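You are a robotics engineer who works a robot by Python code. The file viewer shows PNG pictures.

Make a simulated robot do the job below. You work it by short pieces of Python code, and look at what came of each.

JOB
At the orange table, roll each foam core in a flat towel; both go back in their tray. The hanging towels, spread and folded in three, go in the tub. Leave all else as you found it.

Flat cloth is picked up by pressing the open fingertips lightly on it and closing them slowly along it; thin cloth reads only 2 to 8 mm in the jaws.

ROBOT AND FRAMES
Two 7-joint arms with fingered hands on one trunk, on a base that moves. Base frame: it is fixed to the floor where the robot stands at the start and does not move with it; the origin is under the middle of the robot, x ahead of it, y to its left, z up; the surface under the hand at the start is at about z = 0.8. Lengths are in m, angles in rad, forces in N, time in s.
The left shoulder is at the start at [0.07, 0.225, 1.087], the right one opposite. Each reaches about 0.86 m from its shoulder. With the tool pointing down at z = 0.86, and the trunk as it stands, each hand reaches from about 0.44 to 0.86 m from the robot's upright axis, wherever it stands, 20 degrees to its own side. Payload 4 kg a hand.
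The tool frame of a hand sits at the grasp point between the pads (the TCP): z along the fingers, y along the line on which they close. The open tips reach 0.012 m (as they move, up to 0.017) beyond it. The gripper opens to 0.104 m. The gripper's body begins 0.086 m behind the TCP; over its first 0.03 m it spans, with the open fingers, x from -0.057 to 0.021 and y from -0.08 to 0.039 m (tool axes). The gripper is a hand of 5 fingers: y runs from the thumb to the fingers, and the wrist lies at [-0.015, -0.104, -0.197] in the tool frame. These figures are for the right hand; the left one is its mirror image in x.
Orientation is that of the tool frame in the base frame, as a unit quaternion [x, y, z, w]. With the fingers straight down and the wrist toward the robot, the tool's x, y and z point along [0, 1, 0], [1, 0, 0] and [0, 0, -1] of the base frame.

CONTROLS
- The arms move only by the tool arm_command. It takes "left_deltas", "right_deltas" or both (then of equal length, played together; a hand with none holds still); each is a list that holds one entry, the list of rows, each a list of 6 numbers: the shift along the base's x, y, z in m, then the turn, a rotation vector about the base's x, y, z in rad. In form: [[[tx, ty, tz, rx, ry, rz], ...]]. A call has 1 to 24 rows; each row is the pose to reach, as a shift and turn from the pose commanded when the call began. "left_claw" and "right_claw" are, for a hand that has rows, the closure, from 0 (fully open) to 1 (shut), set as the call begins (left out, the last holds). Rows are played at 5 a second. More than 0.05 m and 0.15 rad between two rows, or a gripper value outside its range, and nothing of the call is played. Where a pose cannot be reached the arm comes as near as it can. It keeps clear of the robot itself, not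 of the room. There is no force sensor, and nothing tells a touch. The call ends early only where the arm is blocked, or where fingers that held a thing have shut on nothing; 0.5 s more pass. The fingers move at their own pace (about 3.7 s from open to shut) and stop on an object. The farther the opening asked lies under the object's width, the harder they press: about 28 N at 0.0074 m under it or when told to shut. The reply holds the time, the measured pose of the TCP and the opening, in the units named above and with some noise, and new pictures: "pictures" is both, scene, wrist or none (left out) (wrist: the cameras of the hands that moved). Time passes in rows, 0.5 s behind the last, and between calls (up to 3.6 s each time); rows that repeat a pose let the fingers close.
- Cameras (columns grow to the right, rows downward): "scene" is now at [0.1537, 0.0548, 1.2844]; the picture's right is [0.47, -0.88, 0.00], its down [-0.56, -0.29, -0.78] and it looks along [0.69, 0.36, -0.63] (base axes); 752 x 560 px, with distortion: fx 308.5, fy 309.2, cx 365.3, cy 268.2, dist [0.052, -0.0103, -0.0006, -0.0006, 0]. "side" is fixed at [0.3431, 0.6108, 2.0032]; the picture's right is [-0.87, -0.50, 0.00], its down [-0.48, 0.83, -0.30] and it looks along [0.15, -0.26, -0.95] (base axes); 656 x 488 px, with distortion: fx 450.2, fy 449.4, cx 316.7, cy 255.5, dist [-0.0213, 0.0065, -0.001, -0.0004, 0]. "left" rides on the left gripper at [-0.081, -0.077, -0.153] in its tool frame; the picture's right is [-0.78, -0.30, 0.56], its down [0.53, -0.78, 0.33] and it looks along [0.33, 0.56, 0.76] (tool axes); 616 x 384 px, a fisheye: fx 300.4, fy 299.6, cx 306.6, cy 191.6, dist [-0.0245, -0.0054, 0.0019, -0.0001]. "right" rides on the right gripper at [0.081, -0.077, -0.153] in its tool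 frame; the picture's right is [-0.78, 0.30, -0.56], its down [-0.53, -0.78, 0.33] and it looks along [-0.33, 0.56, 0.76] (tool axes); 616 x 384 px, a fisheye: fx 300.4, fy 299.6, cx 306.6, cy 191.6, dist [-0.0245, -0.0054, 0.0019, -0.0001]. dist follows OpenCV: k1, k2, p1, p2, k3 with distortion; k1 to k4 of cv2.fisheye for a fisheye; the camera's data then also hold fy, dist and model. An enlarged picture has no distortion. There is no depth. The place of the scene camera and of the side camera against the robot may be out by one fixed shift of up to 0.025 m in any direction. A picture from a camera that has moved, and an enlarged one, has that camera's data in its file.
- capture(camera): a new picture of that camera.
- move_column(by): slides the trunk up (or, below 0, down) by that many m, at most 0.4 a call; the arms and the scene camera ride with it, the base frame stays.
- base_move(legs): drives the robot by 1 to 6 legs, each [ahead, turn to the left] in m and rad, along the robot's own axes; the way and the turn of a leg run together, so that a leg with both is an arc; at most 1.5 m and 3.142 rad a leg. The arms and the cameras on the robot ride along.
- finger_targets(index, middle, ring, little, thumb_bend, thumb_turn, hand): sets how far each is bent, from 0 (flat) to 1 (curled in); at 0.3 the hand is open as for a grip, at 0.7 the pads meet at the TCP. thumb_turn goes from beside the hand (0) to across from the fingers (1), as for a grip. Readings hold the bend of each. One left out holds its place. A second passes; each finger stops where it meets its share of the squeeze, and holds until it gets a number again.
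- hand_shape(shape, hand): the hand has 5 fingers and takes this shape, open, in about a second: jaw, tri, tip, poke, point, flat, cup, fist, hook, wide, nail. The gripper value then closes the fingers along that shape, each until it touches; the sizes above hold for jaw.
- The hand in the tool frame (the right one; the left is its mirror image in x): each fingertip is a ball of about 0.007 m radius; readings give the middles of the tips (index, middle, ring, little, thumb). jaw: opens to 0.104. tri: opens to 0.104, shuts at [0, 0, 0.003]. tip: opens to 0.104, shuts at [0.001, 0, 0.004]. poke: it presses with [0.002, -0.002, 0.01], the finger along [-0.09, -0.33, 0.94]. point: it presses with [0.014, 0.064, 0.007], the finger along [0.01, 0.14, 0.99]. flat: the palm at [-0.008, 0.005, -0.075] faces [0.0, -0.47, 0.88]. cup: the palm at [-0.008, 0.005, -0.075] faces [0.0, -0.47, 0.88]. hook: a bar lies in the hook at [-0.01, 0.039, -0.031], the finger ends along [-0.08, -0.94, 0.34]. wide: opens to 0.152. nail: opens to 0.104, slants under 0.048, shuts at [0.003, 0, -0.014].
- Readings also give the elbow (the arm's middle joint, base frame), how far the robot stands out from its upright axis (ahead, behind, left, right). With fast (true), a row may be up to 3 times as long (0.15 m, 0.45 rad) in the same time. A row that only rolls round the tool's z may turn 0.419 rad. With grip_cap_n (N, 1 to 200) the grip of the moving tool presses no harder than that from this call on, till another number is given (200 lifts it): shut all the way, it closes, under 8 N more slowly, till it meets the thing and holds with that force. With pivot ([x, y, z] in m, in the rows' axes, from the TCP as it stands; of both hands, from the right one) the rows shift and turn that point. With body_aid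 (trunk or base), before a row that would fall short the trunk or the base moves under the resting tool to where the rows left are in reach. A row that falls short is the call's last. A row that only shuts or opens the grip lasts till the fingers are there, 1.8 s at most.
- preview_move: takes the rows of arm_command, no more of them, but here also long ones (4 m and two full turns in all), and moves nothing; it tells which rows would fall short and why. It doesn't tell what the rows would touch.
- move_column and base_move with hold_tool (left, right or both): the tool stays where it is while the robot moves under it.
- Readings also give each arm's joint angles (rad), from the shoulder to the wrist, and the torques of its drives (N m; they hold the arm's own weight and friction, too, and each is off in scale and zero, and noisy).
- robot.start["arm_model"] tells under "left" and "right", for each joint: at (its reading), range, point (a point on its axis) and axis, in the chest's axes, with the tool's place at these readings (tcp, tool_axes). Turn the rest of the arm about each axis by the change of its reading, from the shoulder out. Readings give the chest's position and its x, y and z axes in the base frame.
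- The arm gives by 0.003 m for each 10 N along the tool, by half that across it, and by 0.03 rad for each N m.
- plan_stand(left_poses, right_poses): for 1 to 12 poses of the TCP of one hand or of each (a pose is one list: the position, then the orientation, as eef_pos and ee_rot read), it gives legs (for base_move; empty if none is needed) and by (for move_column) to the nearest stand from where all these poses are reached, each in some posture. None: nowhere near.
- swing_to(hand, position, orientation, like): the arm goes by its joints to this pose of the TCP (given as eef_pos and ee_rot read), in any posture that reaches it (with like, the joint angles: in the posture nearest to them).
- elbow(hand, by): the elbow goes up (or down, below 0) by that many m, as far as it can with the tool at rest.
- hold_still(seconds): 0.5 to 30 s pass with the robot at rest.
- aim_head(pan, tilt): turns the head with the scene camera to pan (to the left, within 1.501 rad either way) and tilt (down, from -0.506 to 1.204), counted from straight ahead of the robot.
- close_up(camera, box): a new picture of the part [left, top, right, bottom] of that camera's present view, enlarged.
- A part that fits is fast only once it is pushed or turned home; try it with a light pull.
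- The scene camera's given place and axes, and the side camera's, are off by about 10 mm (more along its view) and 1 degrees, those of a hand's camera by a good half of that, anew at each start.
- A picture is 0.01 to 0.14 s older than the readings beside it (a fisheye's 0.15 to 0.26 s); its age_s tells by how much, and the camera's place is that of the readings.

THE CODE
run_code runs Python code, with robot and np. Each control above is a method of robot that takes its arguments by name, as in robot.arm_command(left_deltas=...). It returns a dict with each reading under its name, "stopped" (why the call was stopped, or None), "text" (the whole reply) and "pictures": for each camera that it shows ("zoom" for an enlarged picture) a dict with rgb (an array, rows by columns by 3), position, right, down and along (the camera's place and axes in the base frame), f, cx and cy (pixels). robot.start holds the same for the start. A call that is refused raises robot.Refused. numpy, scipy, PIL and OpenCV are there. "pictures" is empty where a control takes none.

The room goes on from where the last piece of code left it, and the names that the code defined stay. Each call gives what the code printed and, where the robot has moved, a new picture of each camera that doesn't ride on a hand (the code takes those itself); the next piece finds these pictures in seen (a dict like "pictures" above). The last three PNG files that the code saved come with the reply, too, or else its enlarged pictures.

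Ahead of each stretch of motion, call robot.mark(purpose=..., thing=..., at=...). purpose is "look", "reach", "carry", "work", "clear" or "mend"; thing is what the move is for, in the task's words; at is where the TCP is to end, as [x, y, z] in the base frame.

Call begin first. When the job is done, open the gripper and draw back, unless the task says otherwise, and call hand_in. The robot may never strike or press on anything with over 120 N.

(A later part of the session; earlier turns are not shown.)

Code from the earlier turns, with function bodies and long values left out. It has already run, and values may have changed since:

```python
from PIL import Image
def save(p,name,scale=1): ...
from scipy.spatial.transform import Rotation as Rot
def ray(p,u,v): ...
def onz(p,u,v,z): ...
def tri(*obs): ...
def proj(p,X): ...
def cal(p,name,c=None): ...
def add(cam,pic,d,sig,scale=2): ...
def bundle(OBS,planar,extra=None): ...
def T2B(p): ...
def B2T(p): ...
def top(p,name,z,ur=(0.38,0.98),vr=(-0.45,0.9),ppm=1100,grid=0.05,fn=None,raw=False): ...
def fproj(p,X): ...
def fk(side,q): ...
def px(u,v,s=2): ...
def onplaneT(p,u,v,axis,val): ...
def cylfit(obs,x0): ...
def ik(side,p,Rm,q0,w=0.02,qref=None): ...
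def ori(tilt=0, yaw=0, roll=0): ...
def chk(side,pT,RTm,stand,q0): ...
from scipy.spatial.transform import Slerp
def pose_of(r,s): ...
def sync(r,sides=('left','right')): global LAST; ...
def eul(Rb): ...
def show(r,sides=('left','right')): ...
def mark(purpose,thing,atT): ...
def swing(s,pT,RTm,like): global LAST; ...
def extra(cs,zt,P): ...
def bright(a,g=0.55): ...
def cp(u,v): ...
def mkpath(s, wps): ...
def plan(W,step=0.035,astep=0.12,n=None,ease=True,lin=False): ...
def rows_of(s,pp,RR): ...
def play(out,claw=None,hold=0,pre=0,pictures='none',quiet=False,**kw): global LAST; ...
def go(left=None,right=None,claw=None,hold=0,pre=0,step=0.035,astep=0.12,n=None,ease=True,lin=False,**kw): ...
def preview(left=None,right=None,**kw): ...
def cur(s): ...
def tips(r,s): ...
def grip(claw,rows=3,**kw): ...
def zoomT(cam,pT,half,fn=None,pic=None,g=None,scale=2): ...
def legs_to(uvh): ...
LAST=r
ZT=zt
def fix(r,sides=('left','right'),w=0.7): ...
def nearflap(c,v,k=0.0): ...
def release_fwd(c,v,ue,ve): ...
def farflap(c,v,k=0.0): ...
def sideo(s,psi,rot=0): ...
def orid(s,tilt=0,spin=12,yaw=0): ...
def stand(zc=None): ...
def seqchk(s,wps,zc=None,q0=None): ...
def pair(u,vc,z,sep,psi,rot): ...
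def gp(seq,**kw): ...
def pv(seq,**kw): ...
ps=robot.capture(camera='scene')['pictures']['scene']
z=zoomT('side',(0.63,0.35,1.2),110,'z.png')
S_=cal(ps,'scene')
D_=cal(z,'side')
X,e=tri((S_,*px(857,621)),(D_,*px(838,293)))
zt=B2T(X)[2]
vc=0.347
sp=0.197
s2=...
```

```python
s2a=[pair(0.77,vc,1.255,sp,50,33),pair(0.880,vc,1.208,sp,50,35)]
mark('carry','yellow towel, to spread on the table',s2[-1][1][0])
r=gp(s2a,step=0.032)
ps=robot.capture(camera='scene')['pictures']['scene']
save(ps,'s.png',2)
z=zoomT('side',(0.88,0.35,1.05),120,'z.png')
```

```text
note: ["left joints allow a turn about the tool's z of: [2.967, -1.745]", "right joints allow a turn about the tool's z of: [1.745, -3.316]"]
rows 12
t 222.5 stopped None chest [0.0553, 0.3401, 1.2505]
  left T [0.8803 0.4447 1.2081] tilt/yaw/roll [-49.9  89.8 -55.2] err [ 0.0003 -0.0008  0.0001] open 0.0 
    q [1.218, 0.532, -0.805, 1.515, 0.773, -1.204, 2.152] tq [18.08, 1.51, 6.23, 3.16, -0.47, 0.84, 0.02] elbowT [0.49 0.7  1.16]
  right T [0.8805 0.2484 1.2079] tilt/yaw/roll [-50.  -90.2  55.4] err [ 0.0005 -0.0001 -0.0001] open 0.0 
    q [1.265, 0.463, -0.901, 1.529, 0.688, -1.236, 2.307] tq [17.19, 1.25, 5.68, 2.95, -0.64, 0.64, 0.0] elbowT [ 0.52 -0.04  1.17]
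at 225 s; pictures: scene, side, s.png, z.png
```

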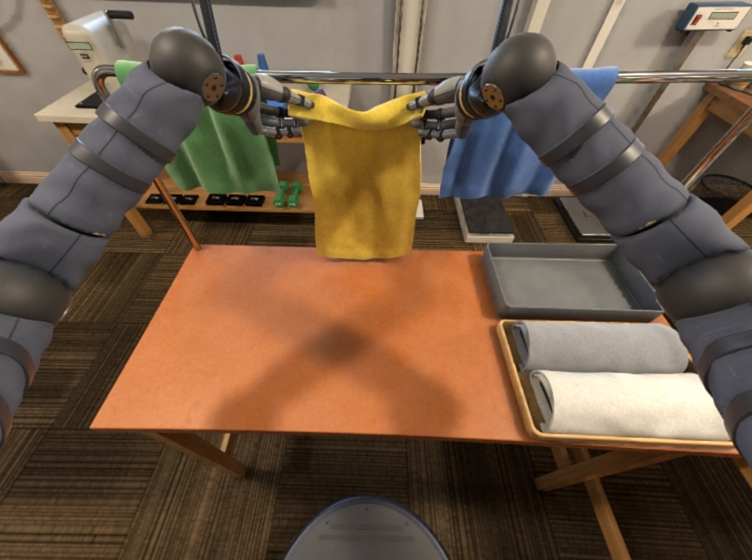

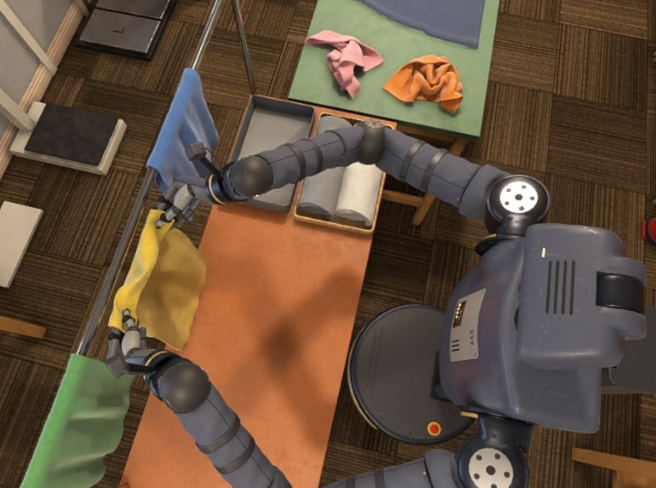

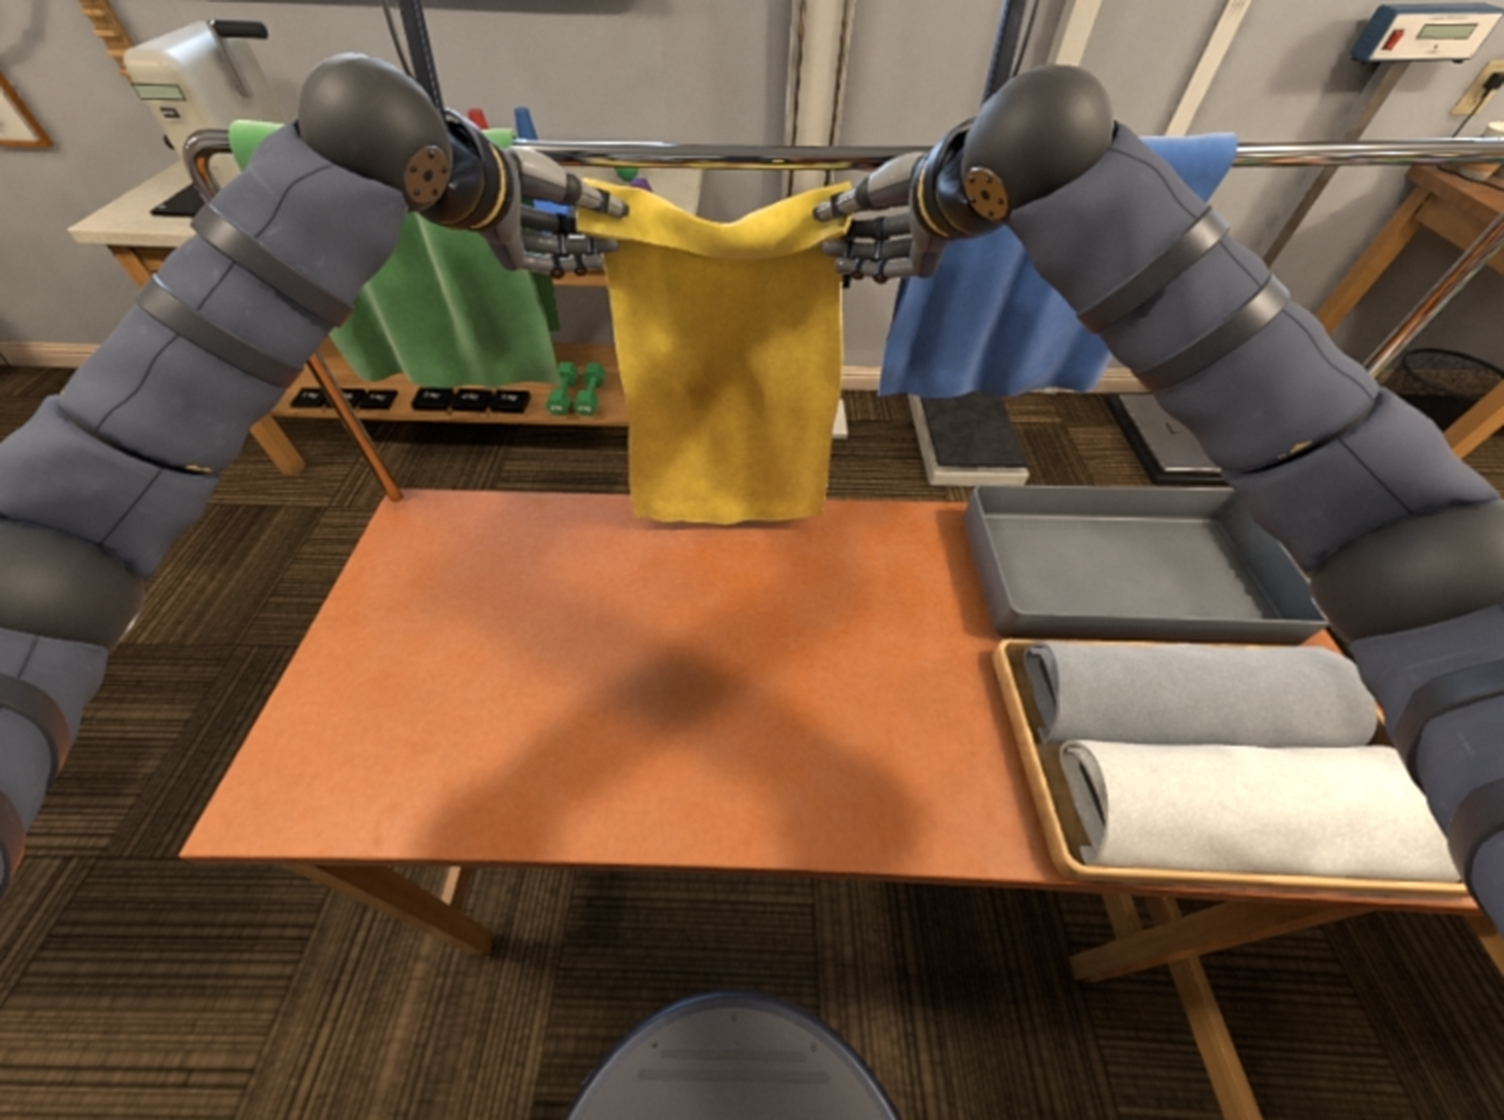

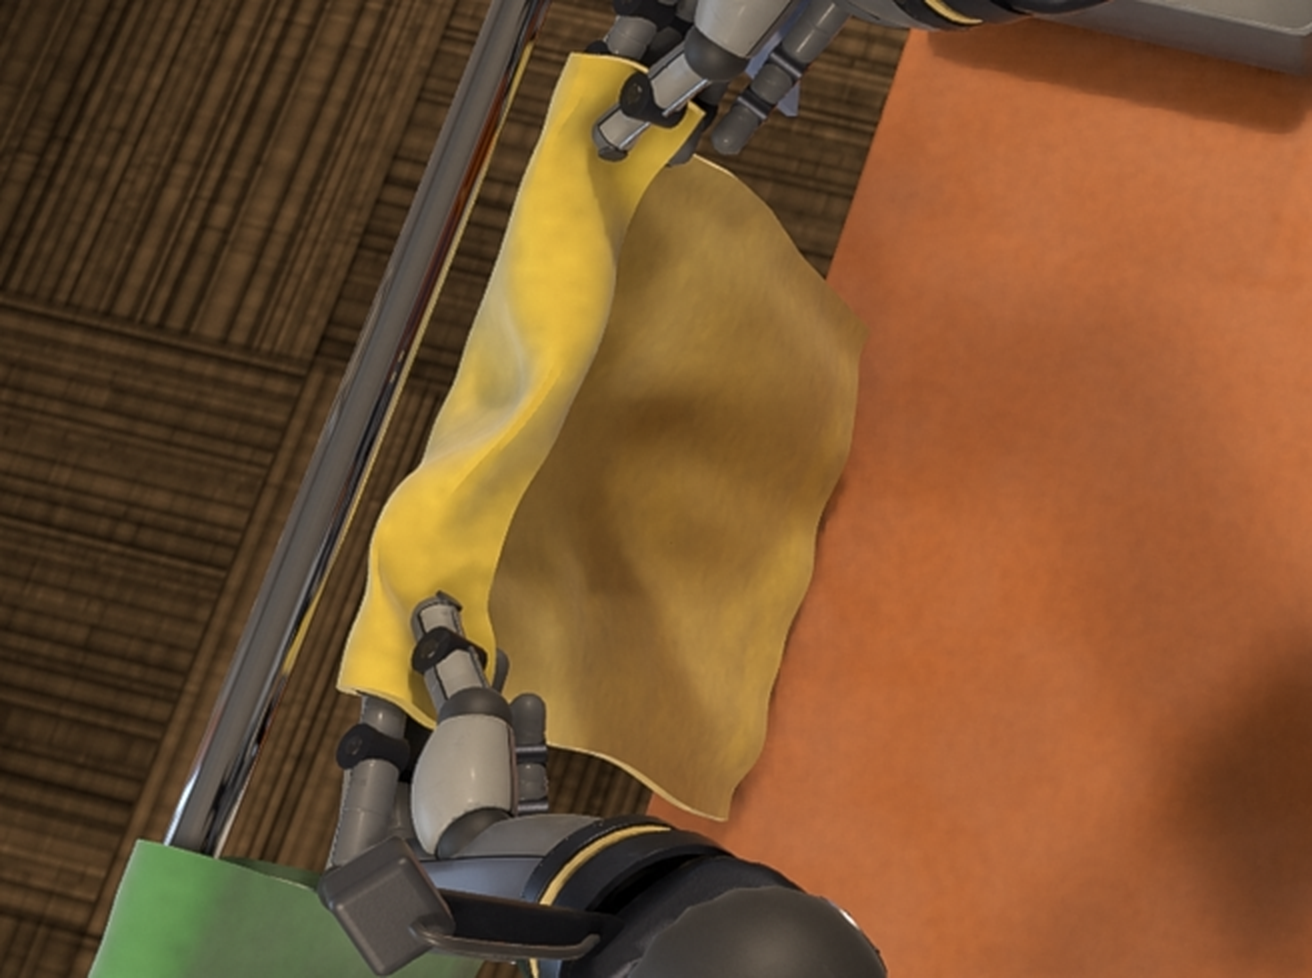

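```python
s2b=[pair(0.846,vc,1.166,sp,50,38),pair(0.65,vc,0.99,sp,50,48),pair(0.52,vc,0.885,sp,50,53),pair(0.456,vc,0.847,sp,50,55)]
mark('work','yellow towel, spread it on the table',s2b[-1][1][0])
r=gp(s2b,step=0.028,pictures='wrist')
ps=robot.capture(camera='scene')['pictures']['scene']
save(ps,'s.png',2)
top(ps,'scene',ZT+0.003,ur=(0.35,0.98),vr=(-0.05,0.7),ppm=1400,fn='t.png')
save(r['pictures']['right'],'r.png',2)
```

```text
note: ["left joints allow a turn about the tool's z of: [1.047, -1.571]", "right joints allow a turn about the tool's z of: [1.571, -4.014]"]
rows 22
t 230.4 stopped None chest [0.0555, 0.3401, 1.251]
  left T [0.4559 0.445  0.8475] tilt/yaw/roll [-50.1  90.  -35. ] err [-0.0001 -0.0005  0.0005] open 0.0 
    q [-0.312, 0.908, -0.728, 2.409, -0.066, -1.016, 2.651] tq [2.1, 5.51, 2.03, 6.16, -0.39, 0.54, -0.01] elbowT [0.16 0.79 1.04]
  right T [0.4568 0.2485 0.8472] tilt/yaw/roll [-50.1 -90.   35.1] err [ 0.0008 -0.      0.0002] open 0.0 
    q [-0.222, 0.682, -0.89, 2.381, -0.215, -1.206, 2.644] tq [0.94, 3.75, 0.36, 6.72, -0.53, 0.34, -0.03] elbowT [ 0.18 -0.11  0.99]
at 231 s; pictures: scene, side, s.png, t.png, r.png
```

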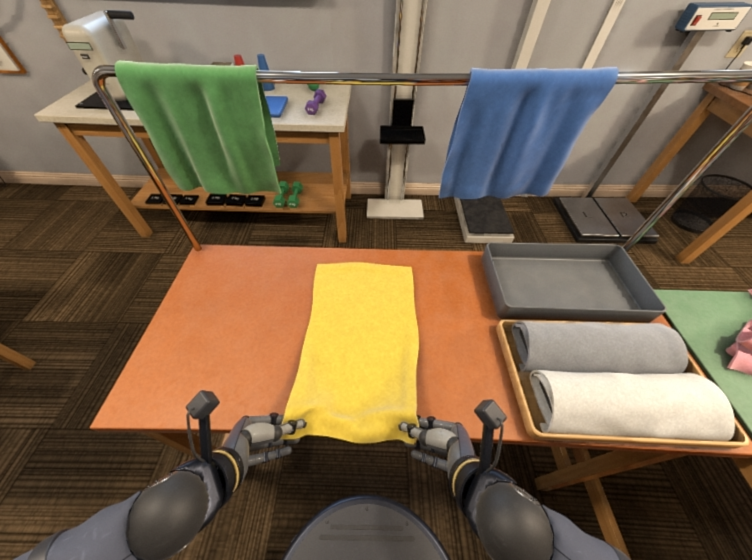

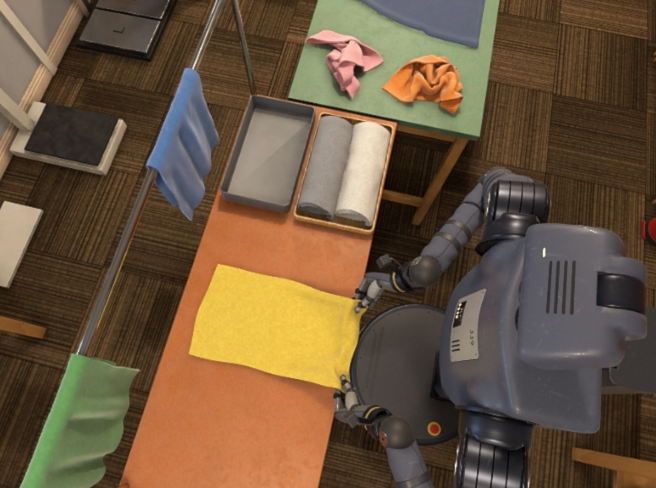

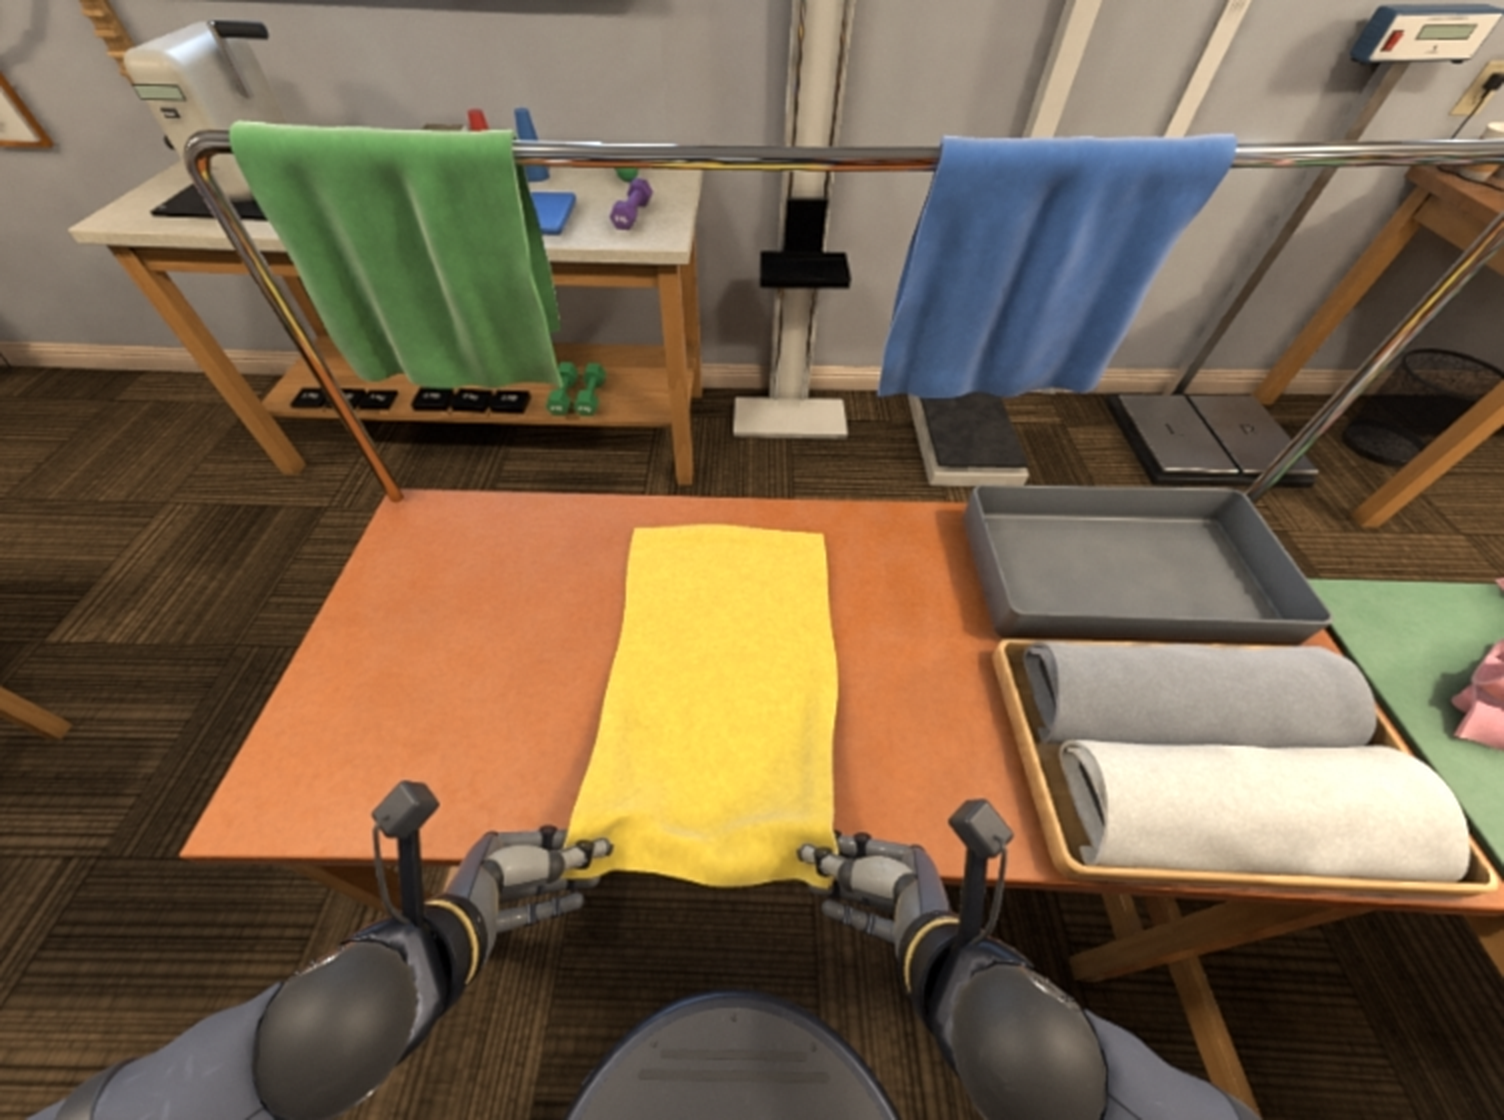

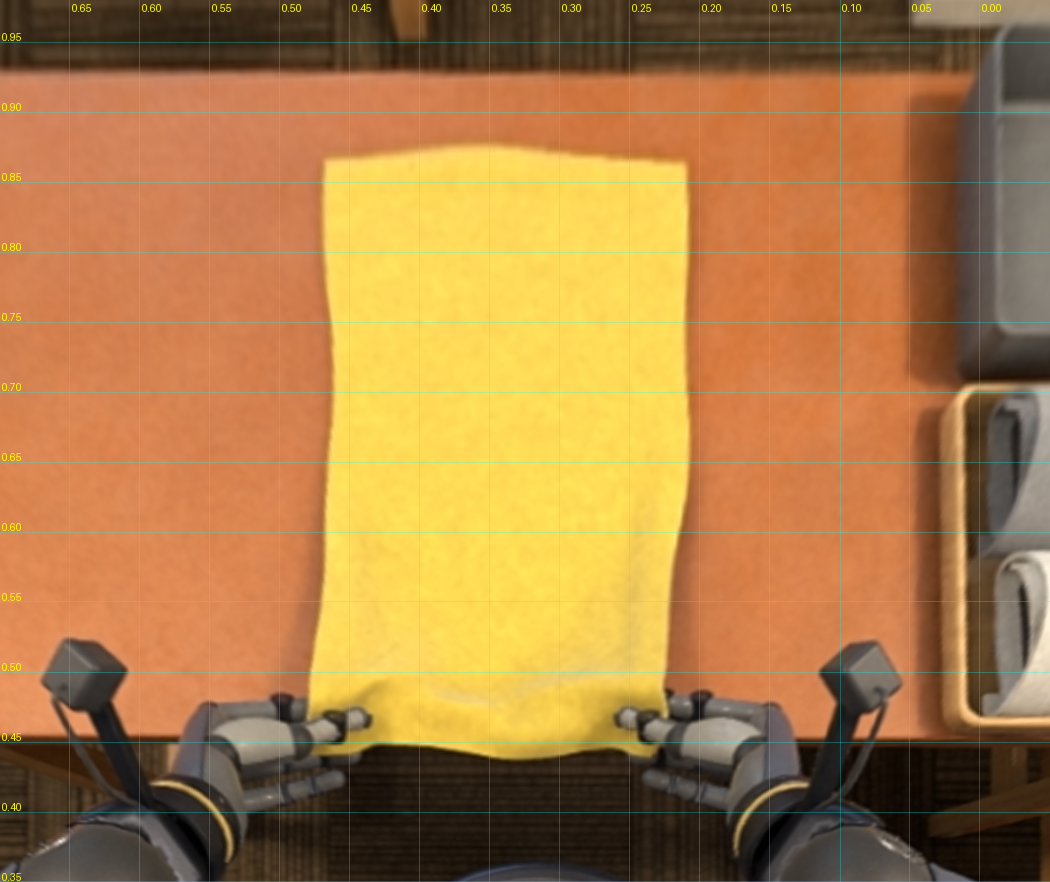

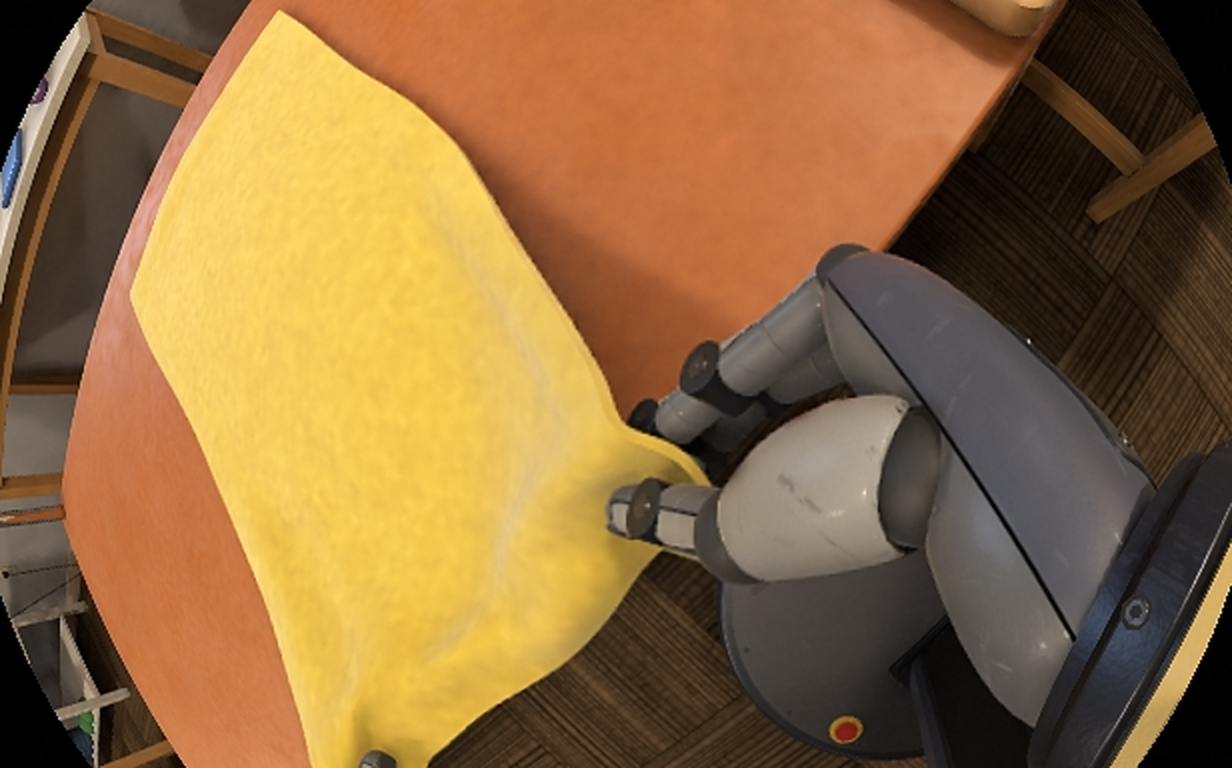

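```python
def mixo(A,B,t): return Slerp([0,1],Rot.from_matrix([A,B]))(t).as_matrix()
def both(f): return dict(left=f('left',1),right=f('right',-1))
vt=0.339;hs=0.105;SP=10
def relfar(s,g):
    p,R_=cur(s);E=orid(s,0,SP)
    return [((p[0]+0.001,p[1]+g*0.045,p[2]+0.004),R_),((p[0]+0.07,p[1]+g*0.07,0.90),mixo(R_,E,0.25)),((0.70,vt+g*(hs+0.03),0.905),mixo(R_,E,0.8)),((0.82,vt+g*hs,0.86),E),((0.836,vt+g*hs,0.835),E)]
W=both(relfar)
W2=both(lambda s,g: relfar(s,g)+[((0.836,vt+g*hs,0.8125),orid(s,0,SP)),((0.87,vt+g*hs,0.83),orid(s,0,SP))])
r=preview(**W2)
if 'every row is in reach' in r['text']:
    mark('clear','yellow towel, near corners',W['right'][1][0])
    out=plan(W,step=0.035,astep=0.12)
    print(len(out['left'][0]));print(B2T(out['right'][0]).round(3))
```

```text
every row is in reach
left fingertips at the last pose, as now bent (base frame): [[0.717, 0.662, 0.825], [0.717, 0.68, 0.825], [0.709, 0.695, 0.829], [0.709, 0.711, 0.842], [0.702, 0.667, 0.826]]
right fingertips at the last pose, as now bent (base frame): [[0.772, 0.476, 0.825], [0.78, 0.459, 0.825], [0.783, 0.443, 0.83], [0.791, 0.43, 0.842], [0.764, 0.464, 0.826]]
20
[[0.456 0.227 0.848]
 [0.457 0.202 0.852]
 [0.468 0.191 0.864]
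 [0.488 0.184 0.881]
 [0.512 0.179 0.896]
 [0.532 0.179 0.9  ]
 [0.551 0.179 0.902]
 [0.57  0.181 0.902]
 [0.589 0.184 0.903]
 [0.608 0.187 0.904]
 [0.629 0.19  0.904]
 [0.65  0.195 0.905]
 [0.673 0.199 0.905]
 [0.696 0.203 0.905]
 [0.724 0.21  0.902]
 [0.756 0.22  0.893]
 [0.789 0.229 0.88 ]
 [0.816 0.234 0.863]
 [0.83  0.234 0.846]
 [0.836 0.234 0.835]]
at 231 s; pictures: scene, side
```

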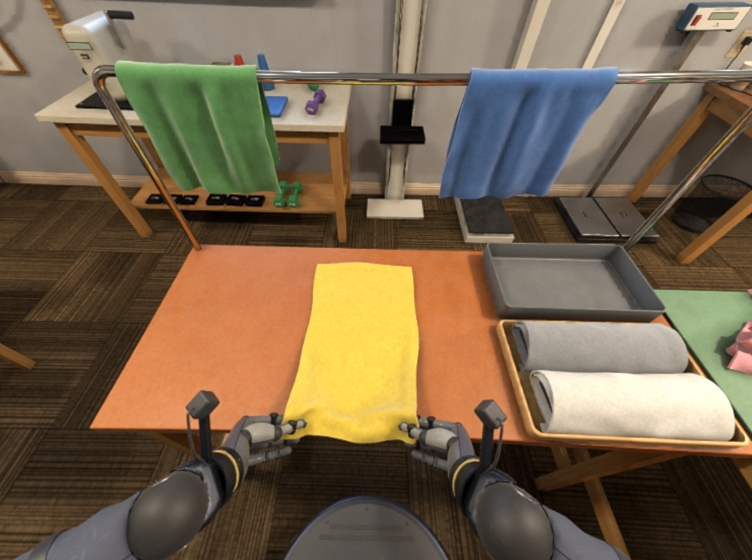

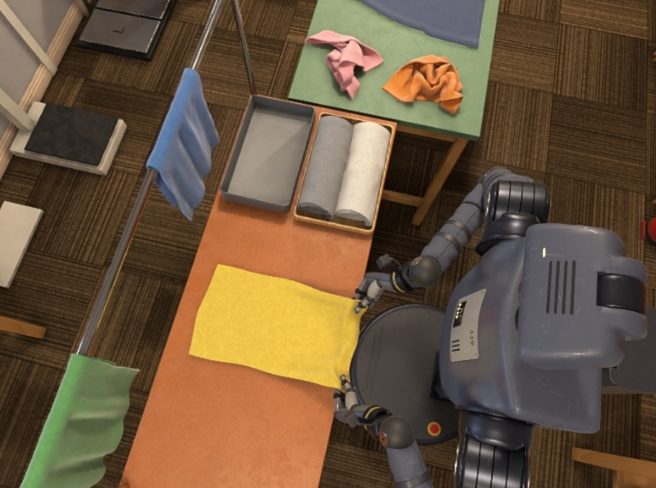

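```python
def relnear(s,g):
    p,R_=cur(s)
    return [((p[0]+0.001,p[1]+g*0.030,p[2]+0.002),R_),((p[0]+0.004,p[1]+g*0.052,p[2]+0.008),R_)]
W=both(relnear)
mark('clear','yellow towel, near corners',W['right'][-1][0])
r=go(**W,claw={'left':0.645,'right':0.645},pre=4,n=3,ease=False)
def tofar(s,g):
    p,R_=cur(s);E=orid(s,0,SP)
    return [((p[0]+0.07,p[1]+g*0.015,0.895),mixo(R_,E,0.25)),((0.70,vt+g*(hs+0.03),0.90),mixo(R_,E,0.8)),((0.82,vt+g*hs,0.86),E),((0.836,vt+g*hs,0.835),E)]
W=both(tofar)
mark('reach','yellow towel, far edge',(0.836,vt-hs,0.8125))
r=go(**W,step=0.04,astep=0.135,pictures='wrist')
ps=robot.capture(camera='scene')['pictures']['scene']
zd=zoomT('side',(0.65,0.34,0.80),125)
top(zd,'side',ZT+0.003,ur=(0.38,0.95),vr=(0.1,0.6),ppm=1800,grid=0.02,fn='t.png')
i1=top(r['pictures']['left'],'left',ZT+0.0035,ur=(0.76,0.93),vr=(0.34,0.52),ppm=4000,grid=0.01)
i2=top(r['pictures']['right'],'right',ZT+0.0035,ur=(0.76,0.93),vr=(0.16,0.34),ppm=4000,grid=0.01)
def cat(ims,fn):
    im=Image.new('RGB',(sum(i.width for i in ims),max(i.height for i in ims)));x=0
    for i in ims: im.paste(i,(x,0));x+=i.width
    im.save(fn)
cat([i1,i2],'w.png')
print(tips(r,'left').round(3));print(tips(r,'right').round(3))
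```

```text
note: ["left joints allow a turn about the tool's z of: [6.283, -1.571]", "right joints allow a turn about the tool's z of: [1.571, -1.222]"]
rows 7
t 233.4 stopped None chest [0.0554, 0.34, 1.2509]
  left T [0.46   0.4968 0.855 ] tilt/yaw/roll [-50.1  89.8 -34.7] err [-0.     -0.0007  0.    ] open 0.0375 
    q [-0.487, 1.056, -0.485, 2.414, 0.063, -0.857, 2.63] tq [1.9, 6.64, 2.58, 6.06, -0.46, 0.4, 0.0] elbowT [0.14 0.82 1.09]
  right T [0.4604 0.1974 0.8552] tilt/yaw/roll [-50.  -89.8  35.1] err [0.0004 0.0009 0.0002] open 0.0363 
    q [-0.316, 0.853, -0.733, 2.435, -0.103, -1.087, 2.653] tq [1.56, 5.01, 0.95, 6.78, -0.56, 0.2, -0.08] elbowT [ 0.17 -0.15  1.03]
note: ["left joints allow a turn about the tool's z of: [1.047, -1.396]", "right joints allow a turn about the tool's z of: [1.222, -1.047]"]
rows 17
t 237.6 stopped None chest [0.0554, 0.3403, 1.2505]
  left T [0.8361 0.4436 0.835 ] tilt/yaw/roll [  0.  -10.    0.2] err [ 0.0001 -0.0004  0.    ] open 0.0375 
    q [0.946, 0.347, -1.103, 1.082, 0.628, -0.906, 0.559] tq [17.75, 1.0, 5.36, 4.14, -0.36, 0.73, 0.03] elbowT [0.47 0.64 1.07]
  right T [0.837  0.2345 0.8347] tilt/yaw/roll [-0.  10.1  0.3] err [ 0.001   0.0005 -0.0003] open 0.0363 
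    q [0.965, 0.293, -1.152, 1.073, 0.579, -0.929, 0.677] tq [16.68, 0.48, 4.51, 4.22, -0.41, 0.46, 0.04] elbowT [0.49 0.01 1.07]
[[0.859 0.434 0.832]
 [0.863 0.45  0.831]
 [0.866 0.465 0.836]
 [0.871 0.482 0.848]
 [0.81  0.448 0.832]]
[[0.862 0.245 0.831]
 [0.863 0.228 0.83 ]
 [0.867 0.213 0.835]
 [0.872 0.199 0.846]
 [0.812 0.23  0.832]]
at 238 s; pictures: scene, side, t.png, w.png
```

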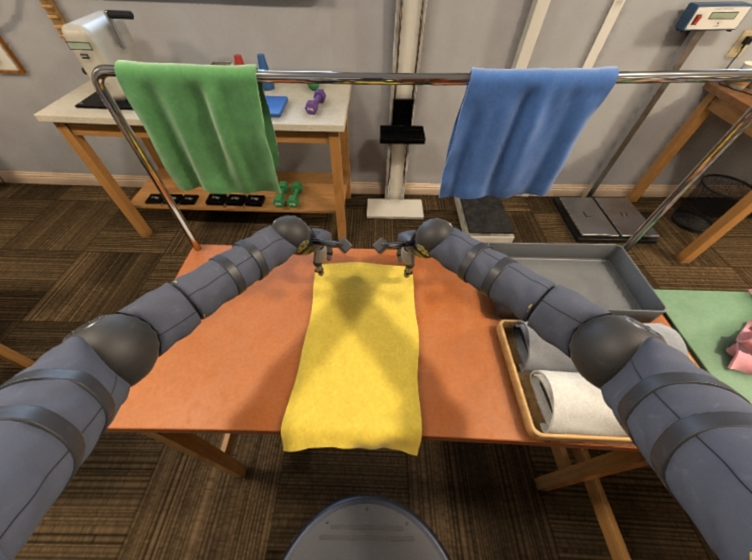

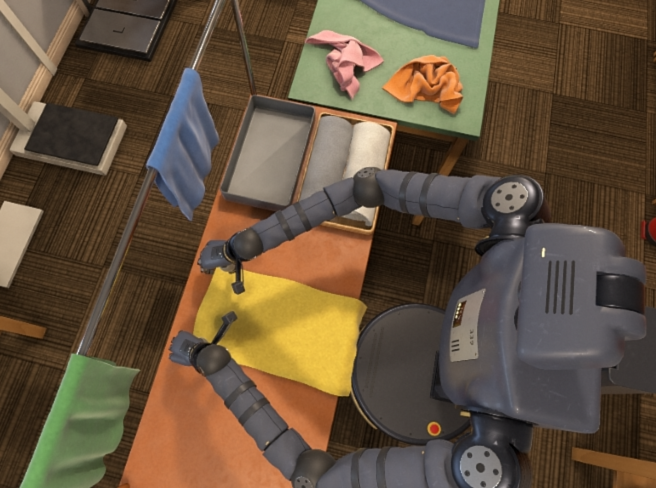

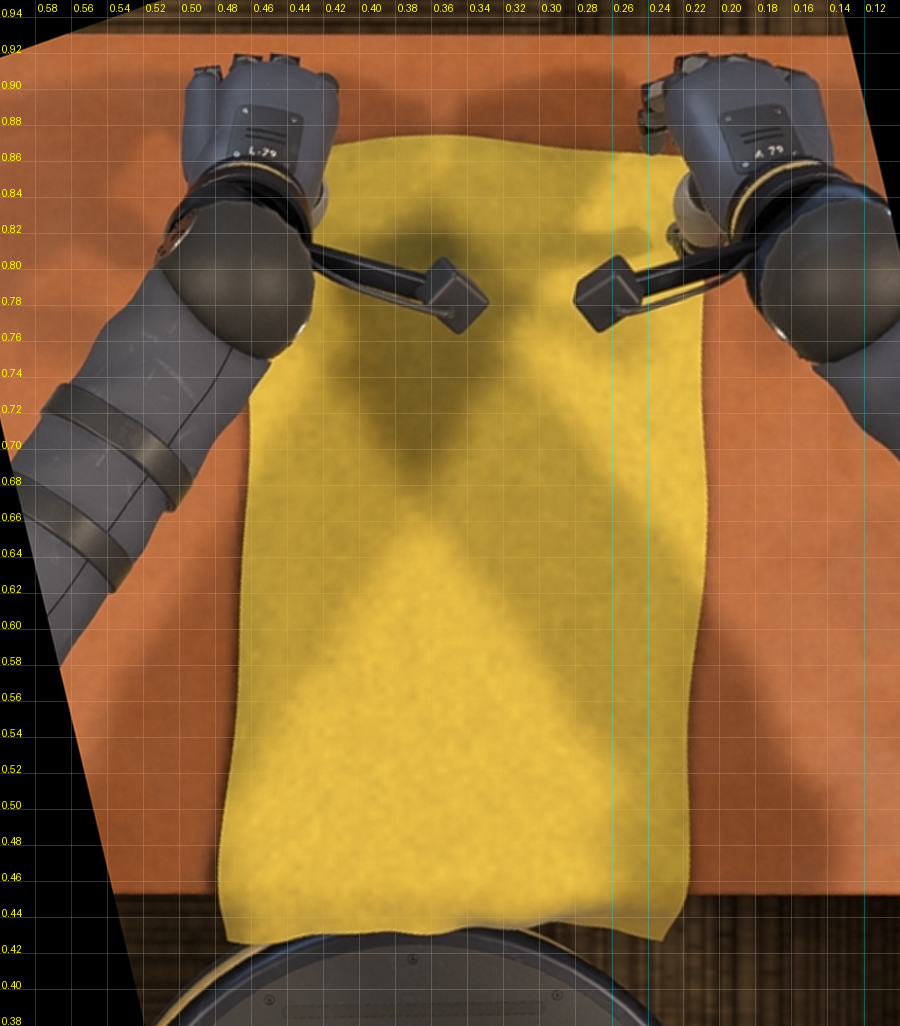

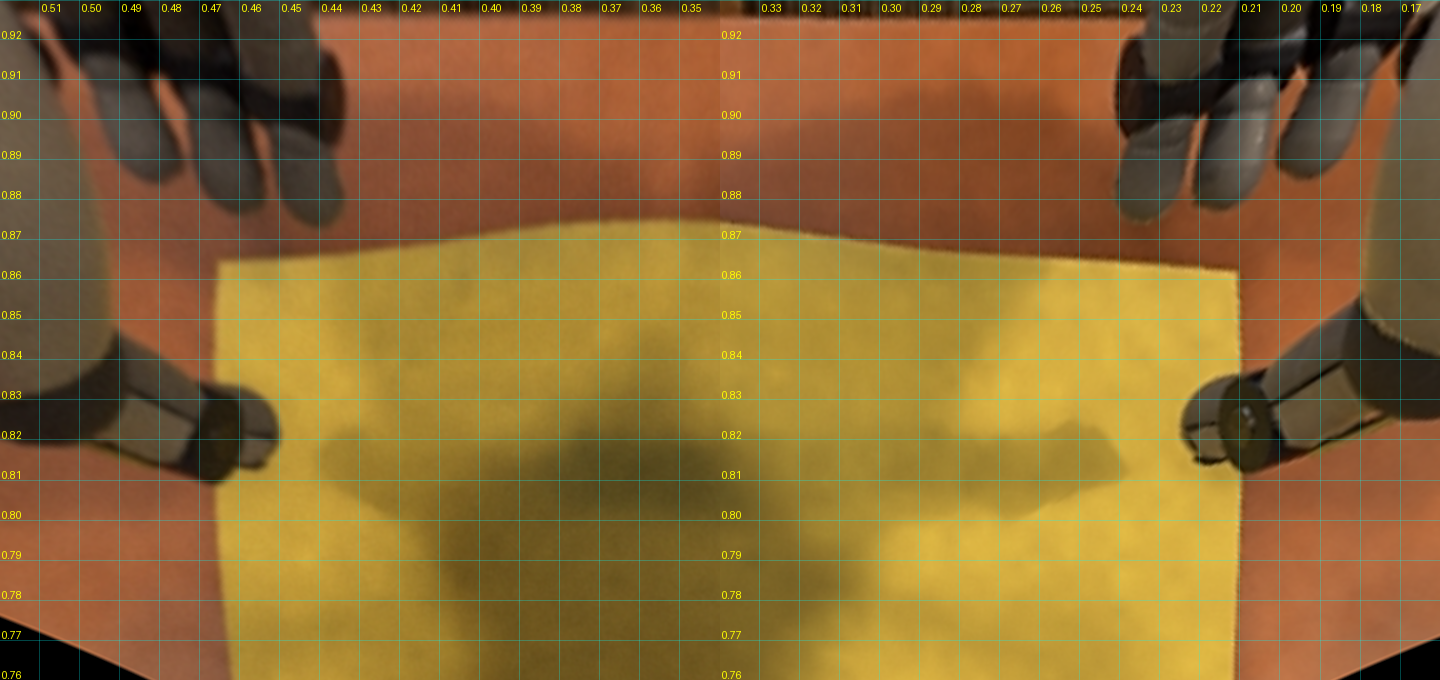

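```python
zs_=zoomT('scene',(0.44,0.345,0.79),90,'a.png',scale=1.5); zd_=zoomT('side',(0.44,0.345,0.79),80,'b.png',scale=1.5)
```

```text
at 238 s; pictures: a.png, b.png
```

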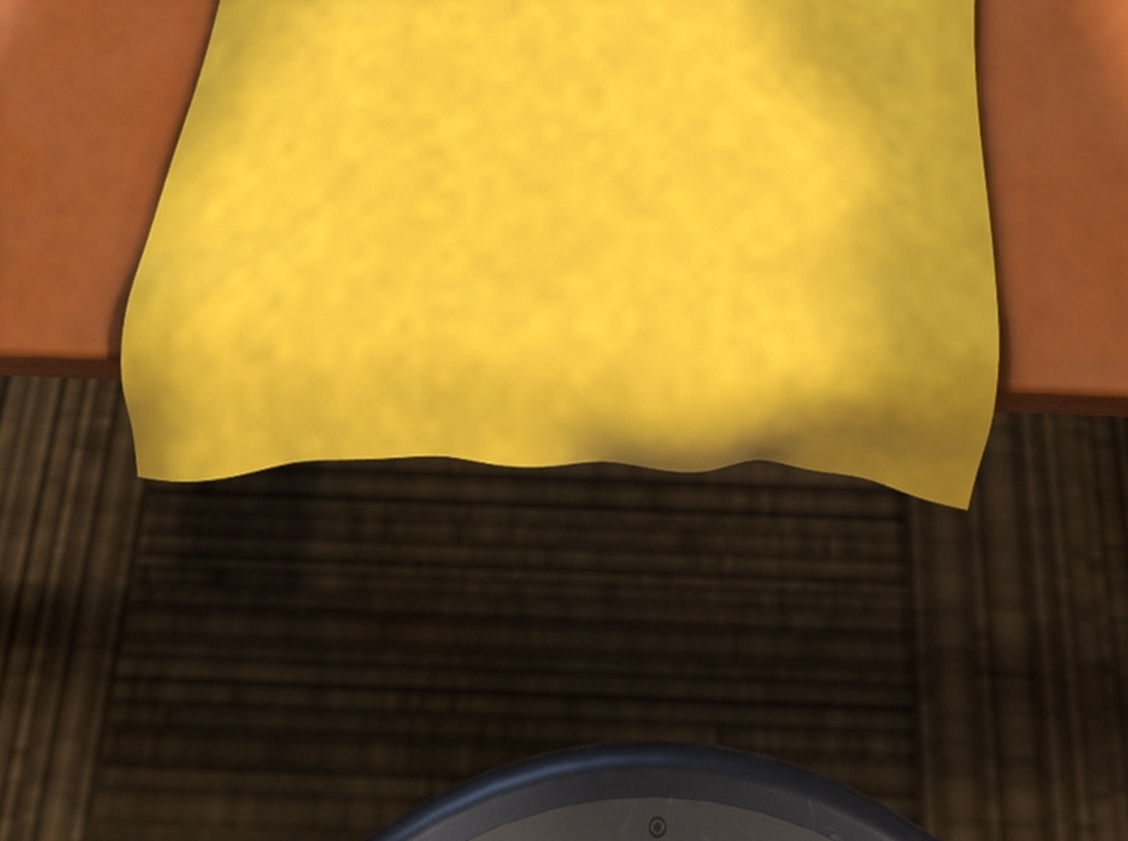

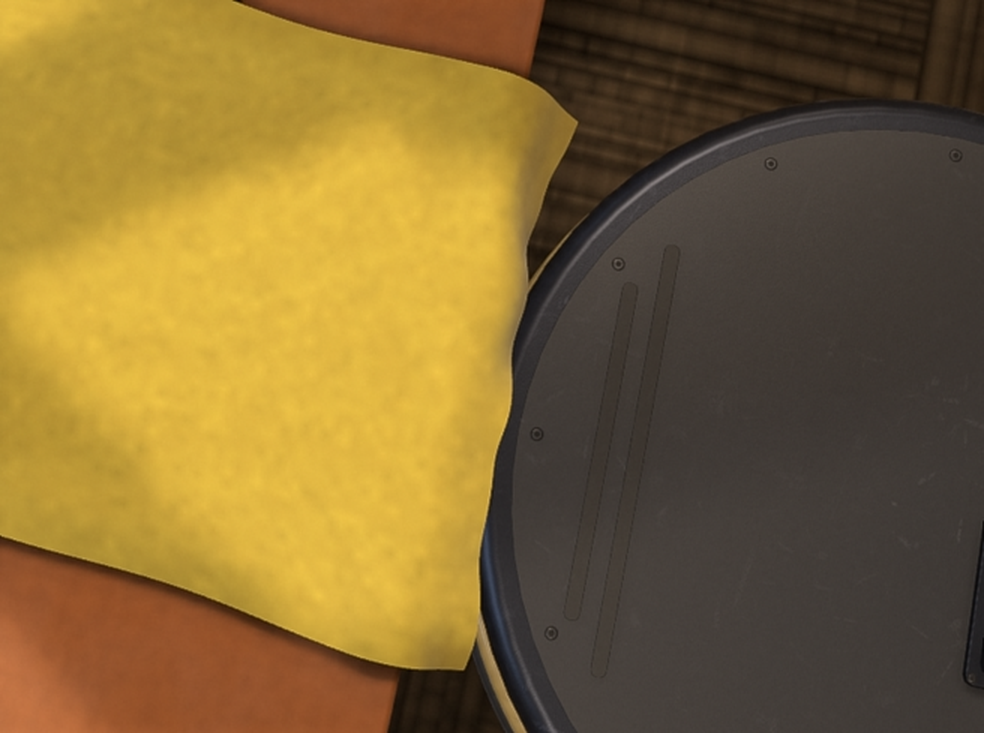

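```python
A=cal(zs_,'scene');B=cal(zd_,'side')
for a,b in [((138,476),(465,670)),((967,510),(578,122))]:
    X,e=tri((A,*px(*a,1.5)),(B,*px(*b,1.5)));print(B2T(X),e)
for t in (0,8):
    W=both(lambda s,g:[((0.833,vt+g*hs,0.8125),orid(s,0,SP)),((0.895,vt+g*hs,0.822),orid(s,t,SP))])
    preview(**W);seqchk('right',W['right'])
```

```text
[0.4259 0.4724 0.783 ] 0.0008200050744172451
[0.4254 0.2273 0.7803] 0.00020100631306017627
every row is in reach
left fingertips at the last pose, as now bent (base frame): [[0.762, 0.672, 0.818], [0.76, 0.689, 0.818], [0.759, 0.705, 0.822], [0.76, 0.721, 0.835], [0.71, 0.672, 0.819]]
right fingertips at the last pose, as now bent (base frame): [[0.816, 0.491, 0.818], [0.822, 0.475, 0.818], [0.83, 0.461, 0.822], [0.839, 0.449, 0.834], [0.772, 0.463, 0.819]]
   right [0.833 0.234 0.812] [ 0.91  0.27 -1.1   1.03  0.52 -0.9   0.65] 0.0 elbow [0.48 0.02 1.06]
   right [0.895 0.234 0.822] [ 1.04  0.05 -0.97  0.53  0.62 -0.75  0.34] 0.0001 elbow [0.51 0.09 1.09]
every row is in reach
left fingertips at the last pose, as now bent (base frame): [[0.762, 0.672, 0.822], [0.76, 0.689, 0.822], [0.759, 0.705, 0.826], [0.758, 0.72, 0.84], [0.71, 0.672, 0.816]]
right fingertips at the last pose, as now bent (base frame): [[0.816, 0.491, 0.822], [0.823, 0.475, 0.822], [0.83, 0.461, 0.826], [0.837, 0.448, 0.839], [0.772, 0.463, 0.816]]
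   right [0.833 0.234 0.812] [ 0.91  0.27 -1.1   1.03  0.52 -0.9   0.65] 0.0 elbow [0.48 0.02 1.06]
   right [0.895 0.234 0.822] [ 0.97  0.14 -1.05  0.75  0.45 -0.69  0.58] 0.0 elbow [0.5  0.06 1.07]
at 238 s; pictures: scene, side
```

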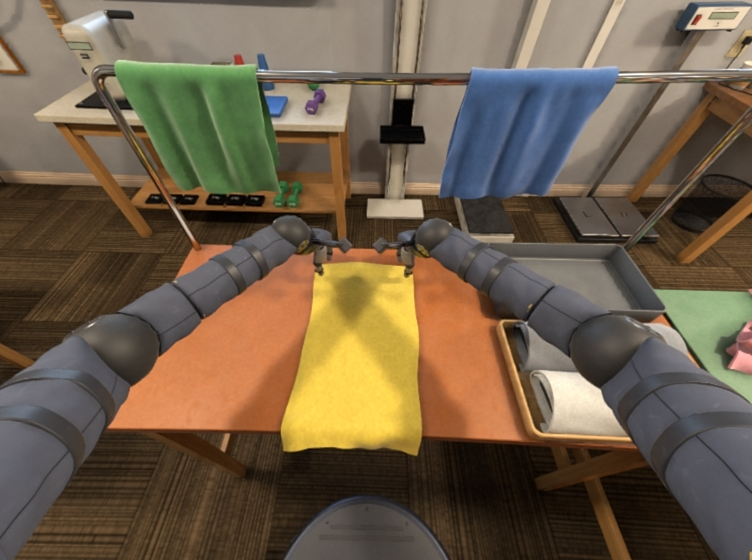

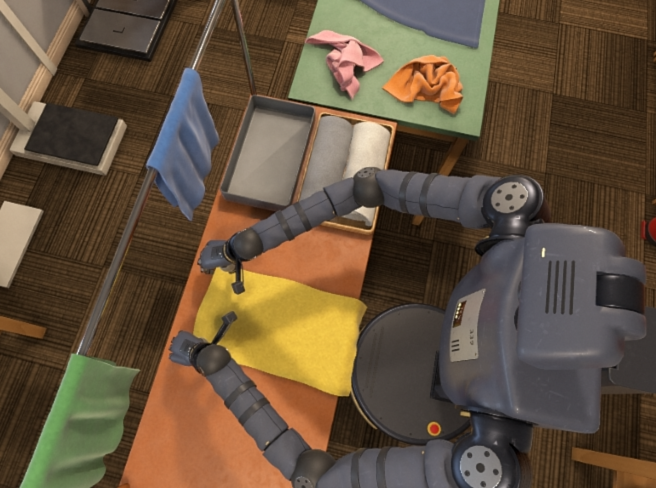

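```python
fix(LAST)
uf={'left':0.8335,'right':0.8315}
r=go(**both(lambda s,g:[((uf[s],vt+g*hs,ZT+0.0125),orid(s,0,SP))]),n=3,ease=False)
r=go(**both(lambda s,g:[((uf[s]-0.015,vt+g*(hs+0.002),ZT+0.012),orid(s,0,SP))]),claw={'left':1,'right':1},n=7,hold=1,ease=False,lin=True,pictures='wrist')
save(r['pictures']['left'],'a.png',1.5);save(r['pictures']['right'],'b.png',1.5)
```

```text
note: ["left joints allow a turn about the tool's z of: [0.873, -1.222]", "right joints allow a turn about the tool's z of: [1.222, -1.047]"]
rows 3
t 238.7 stopped None chest [0.0546, 0.3399, 1.2506]
  left T [0.8335 0.4437 0.8145] tilt/yaw/roll [  0.2 -10.    0.1] err [ 0.     -0.0003  0.0016] open 0.0375 
    q [0.918, 0.33, -1.107, 1.04, 0.607, -0.857, 0.559] tq [15.84, 1.39, 4.49, 3.47, -0.16, 0.28, -0.09] elbowT [0.47 0.63 1.06]
  right T [0.8313 0.234  0.8145] tilt/yaw/roll [ 0.1 10.1  0.2] err [-0.0002 -0.      0.0016] open 0.0366 
    q [0.934, 0.284, -1.155, 1.047, 0.553, -0.89, 0.686] tq [14.7, -0.16, 3.44, 3.49, -0.22, 0.09, -0.06] elbowT [0.49 0.02 1.07]
note: ["left joints allow a turn about the tool's z of: [1.047, -1.396]", "right joints allow a turn about the tool's z of: [1.396, -1.222]"]
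rows 8
t 240.8 stopped None chest [0.0542, 0.3398, 1.2511]
  left T [0.8192 0.4444 0.8158] tilt/yaw/roll [  0.3 -10.   -0. ] err [ 0.0007 -0.0016  0.0034] open 0.0 
    q [0.89, 0.37, -1.103, 1.129, 0.579, -0.885, 0.6] tq [14.05, 2.19, 3.49, 2.6, -0.15, -0.24, -0.07] elbowT [0.46 0.64 1.06]
  right T [0.8163 0.2331 0.8154] tilt/yaw/roll [ 0.1 10.1  0.2] err [-0.0002  0.0011  0.003 ] open 0.0 
    q [0.918, 0.328, -1.18, 1.138, 0.536, -0.915, 0.74] tq [14.21, 1.9, 2.95, 2.72, -0.44, -0.2, -0.09] elbowT [0.48 0.   1.06]
at 241 s; pictures: scene, side, a.png, b.png
```

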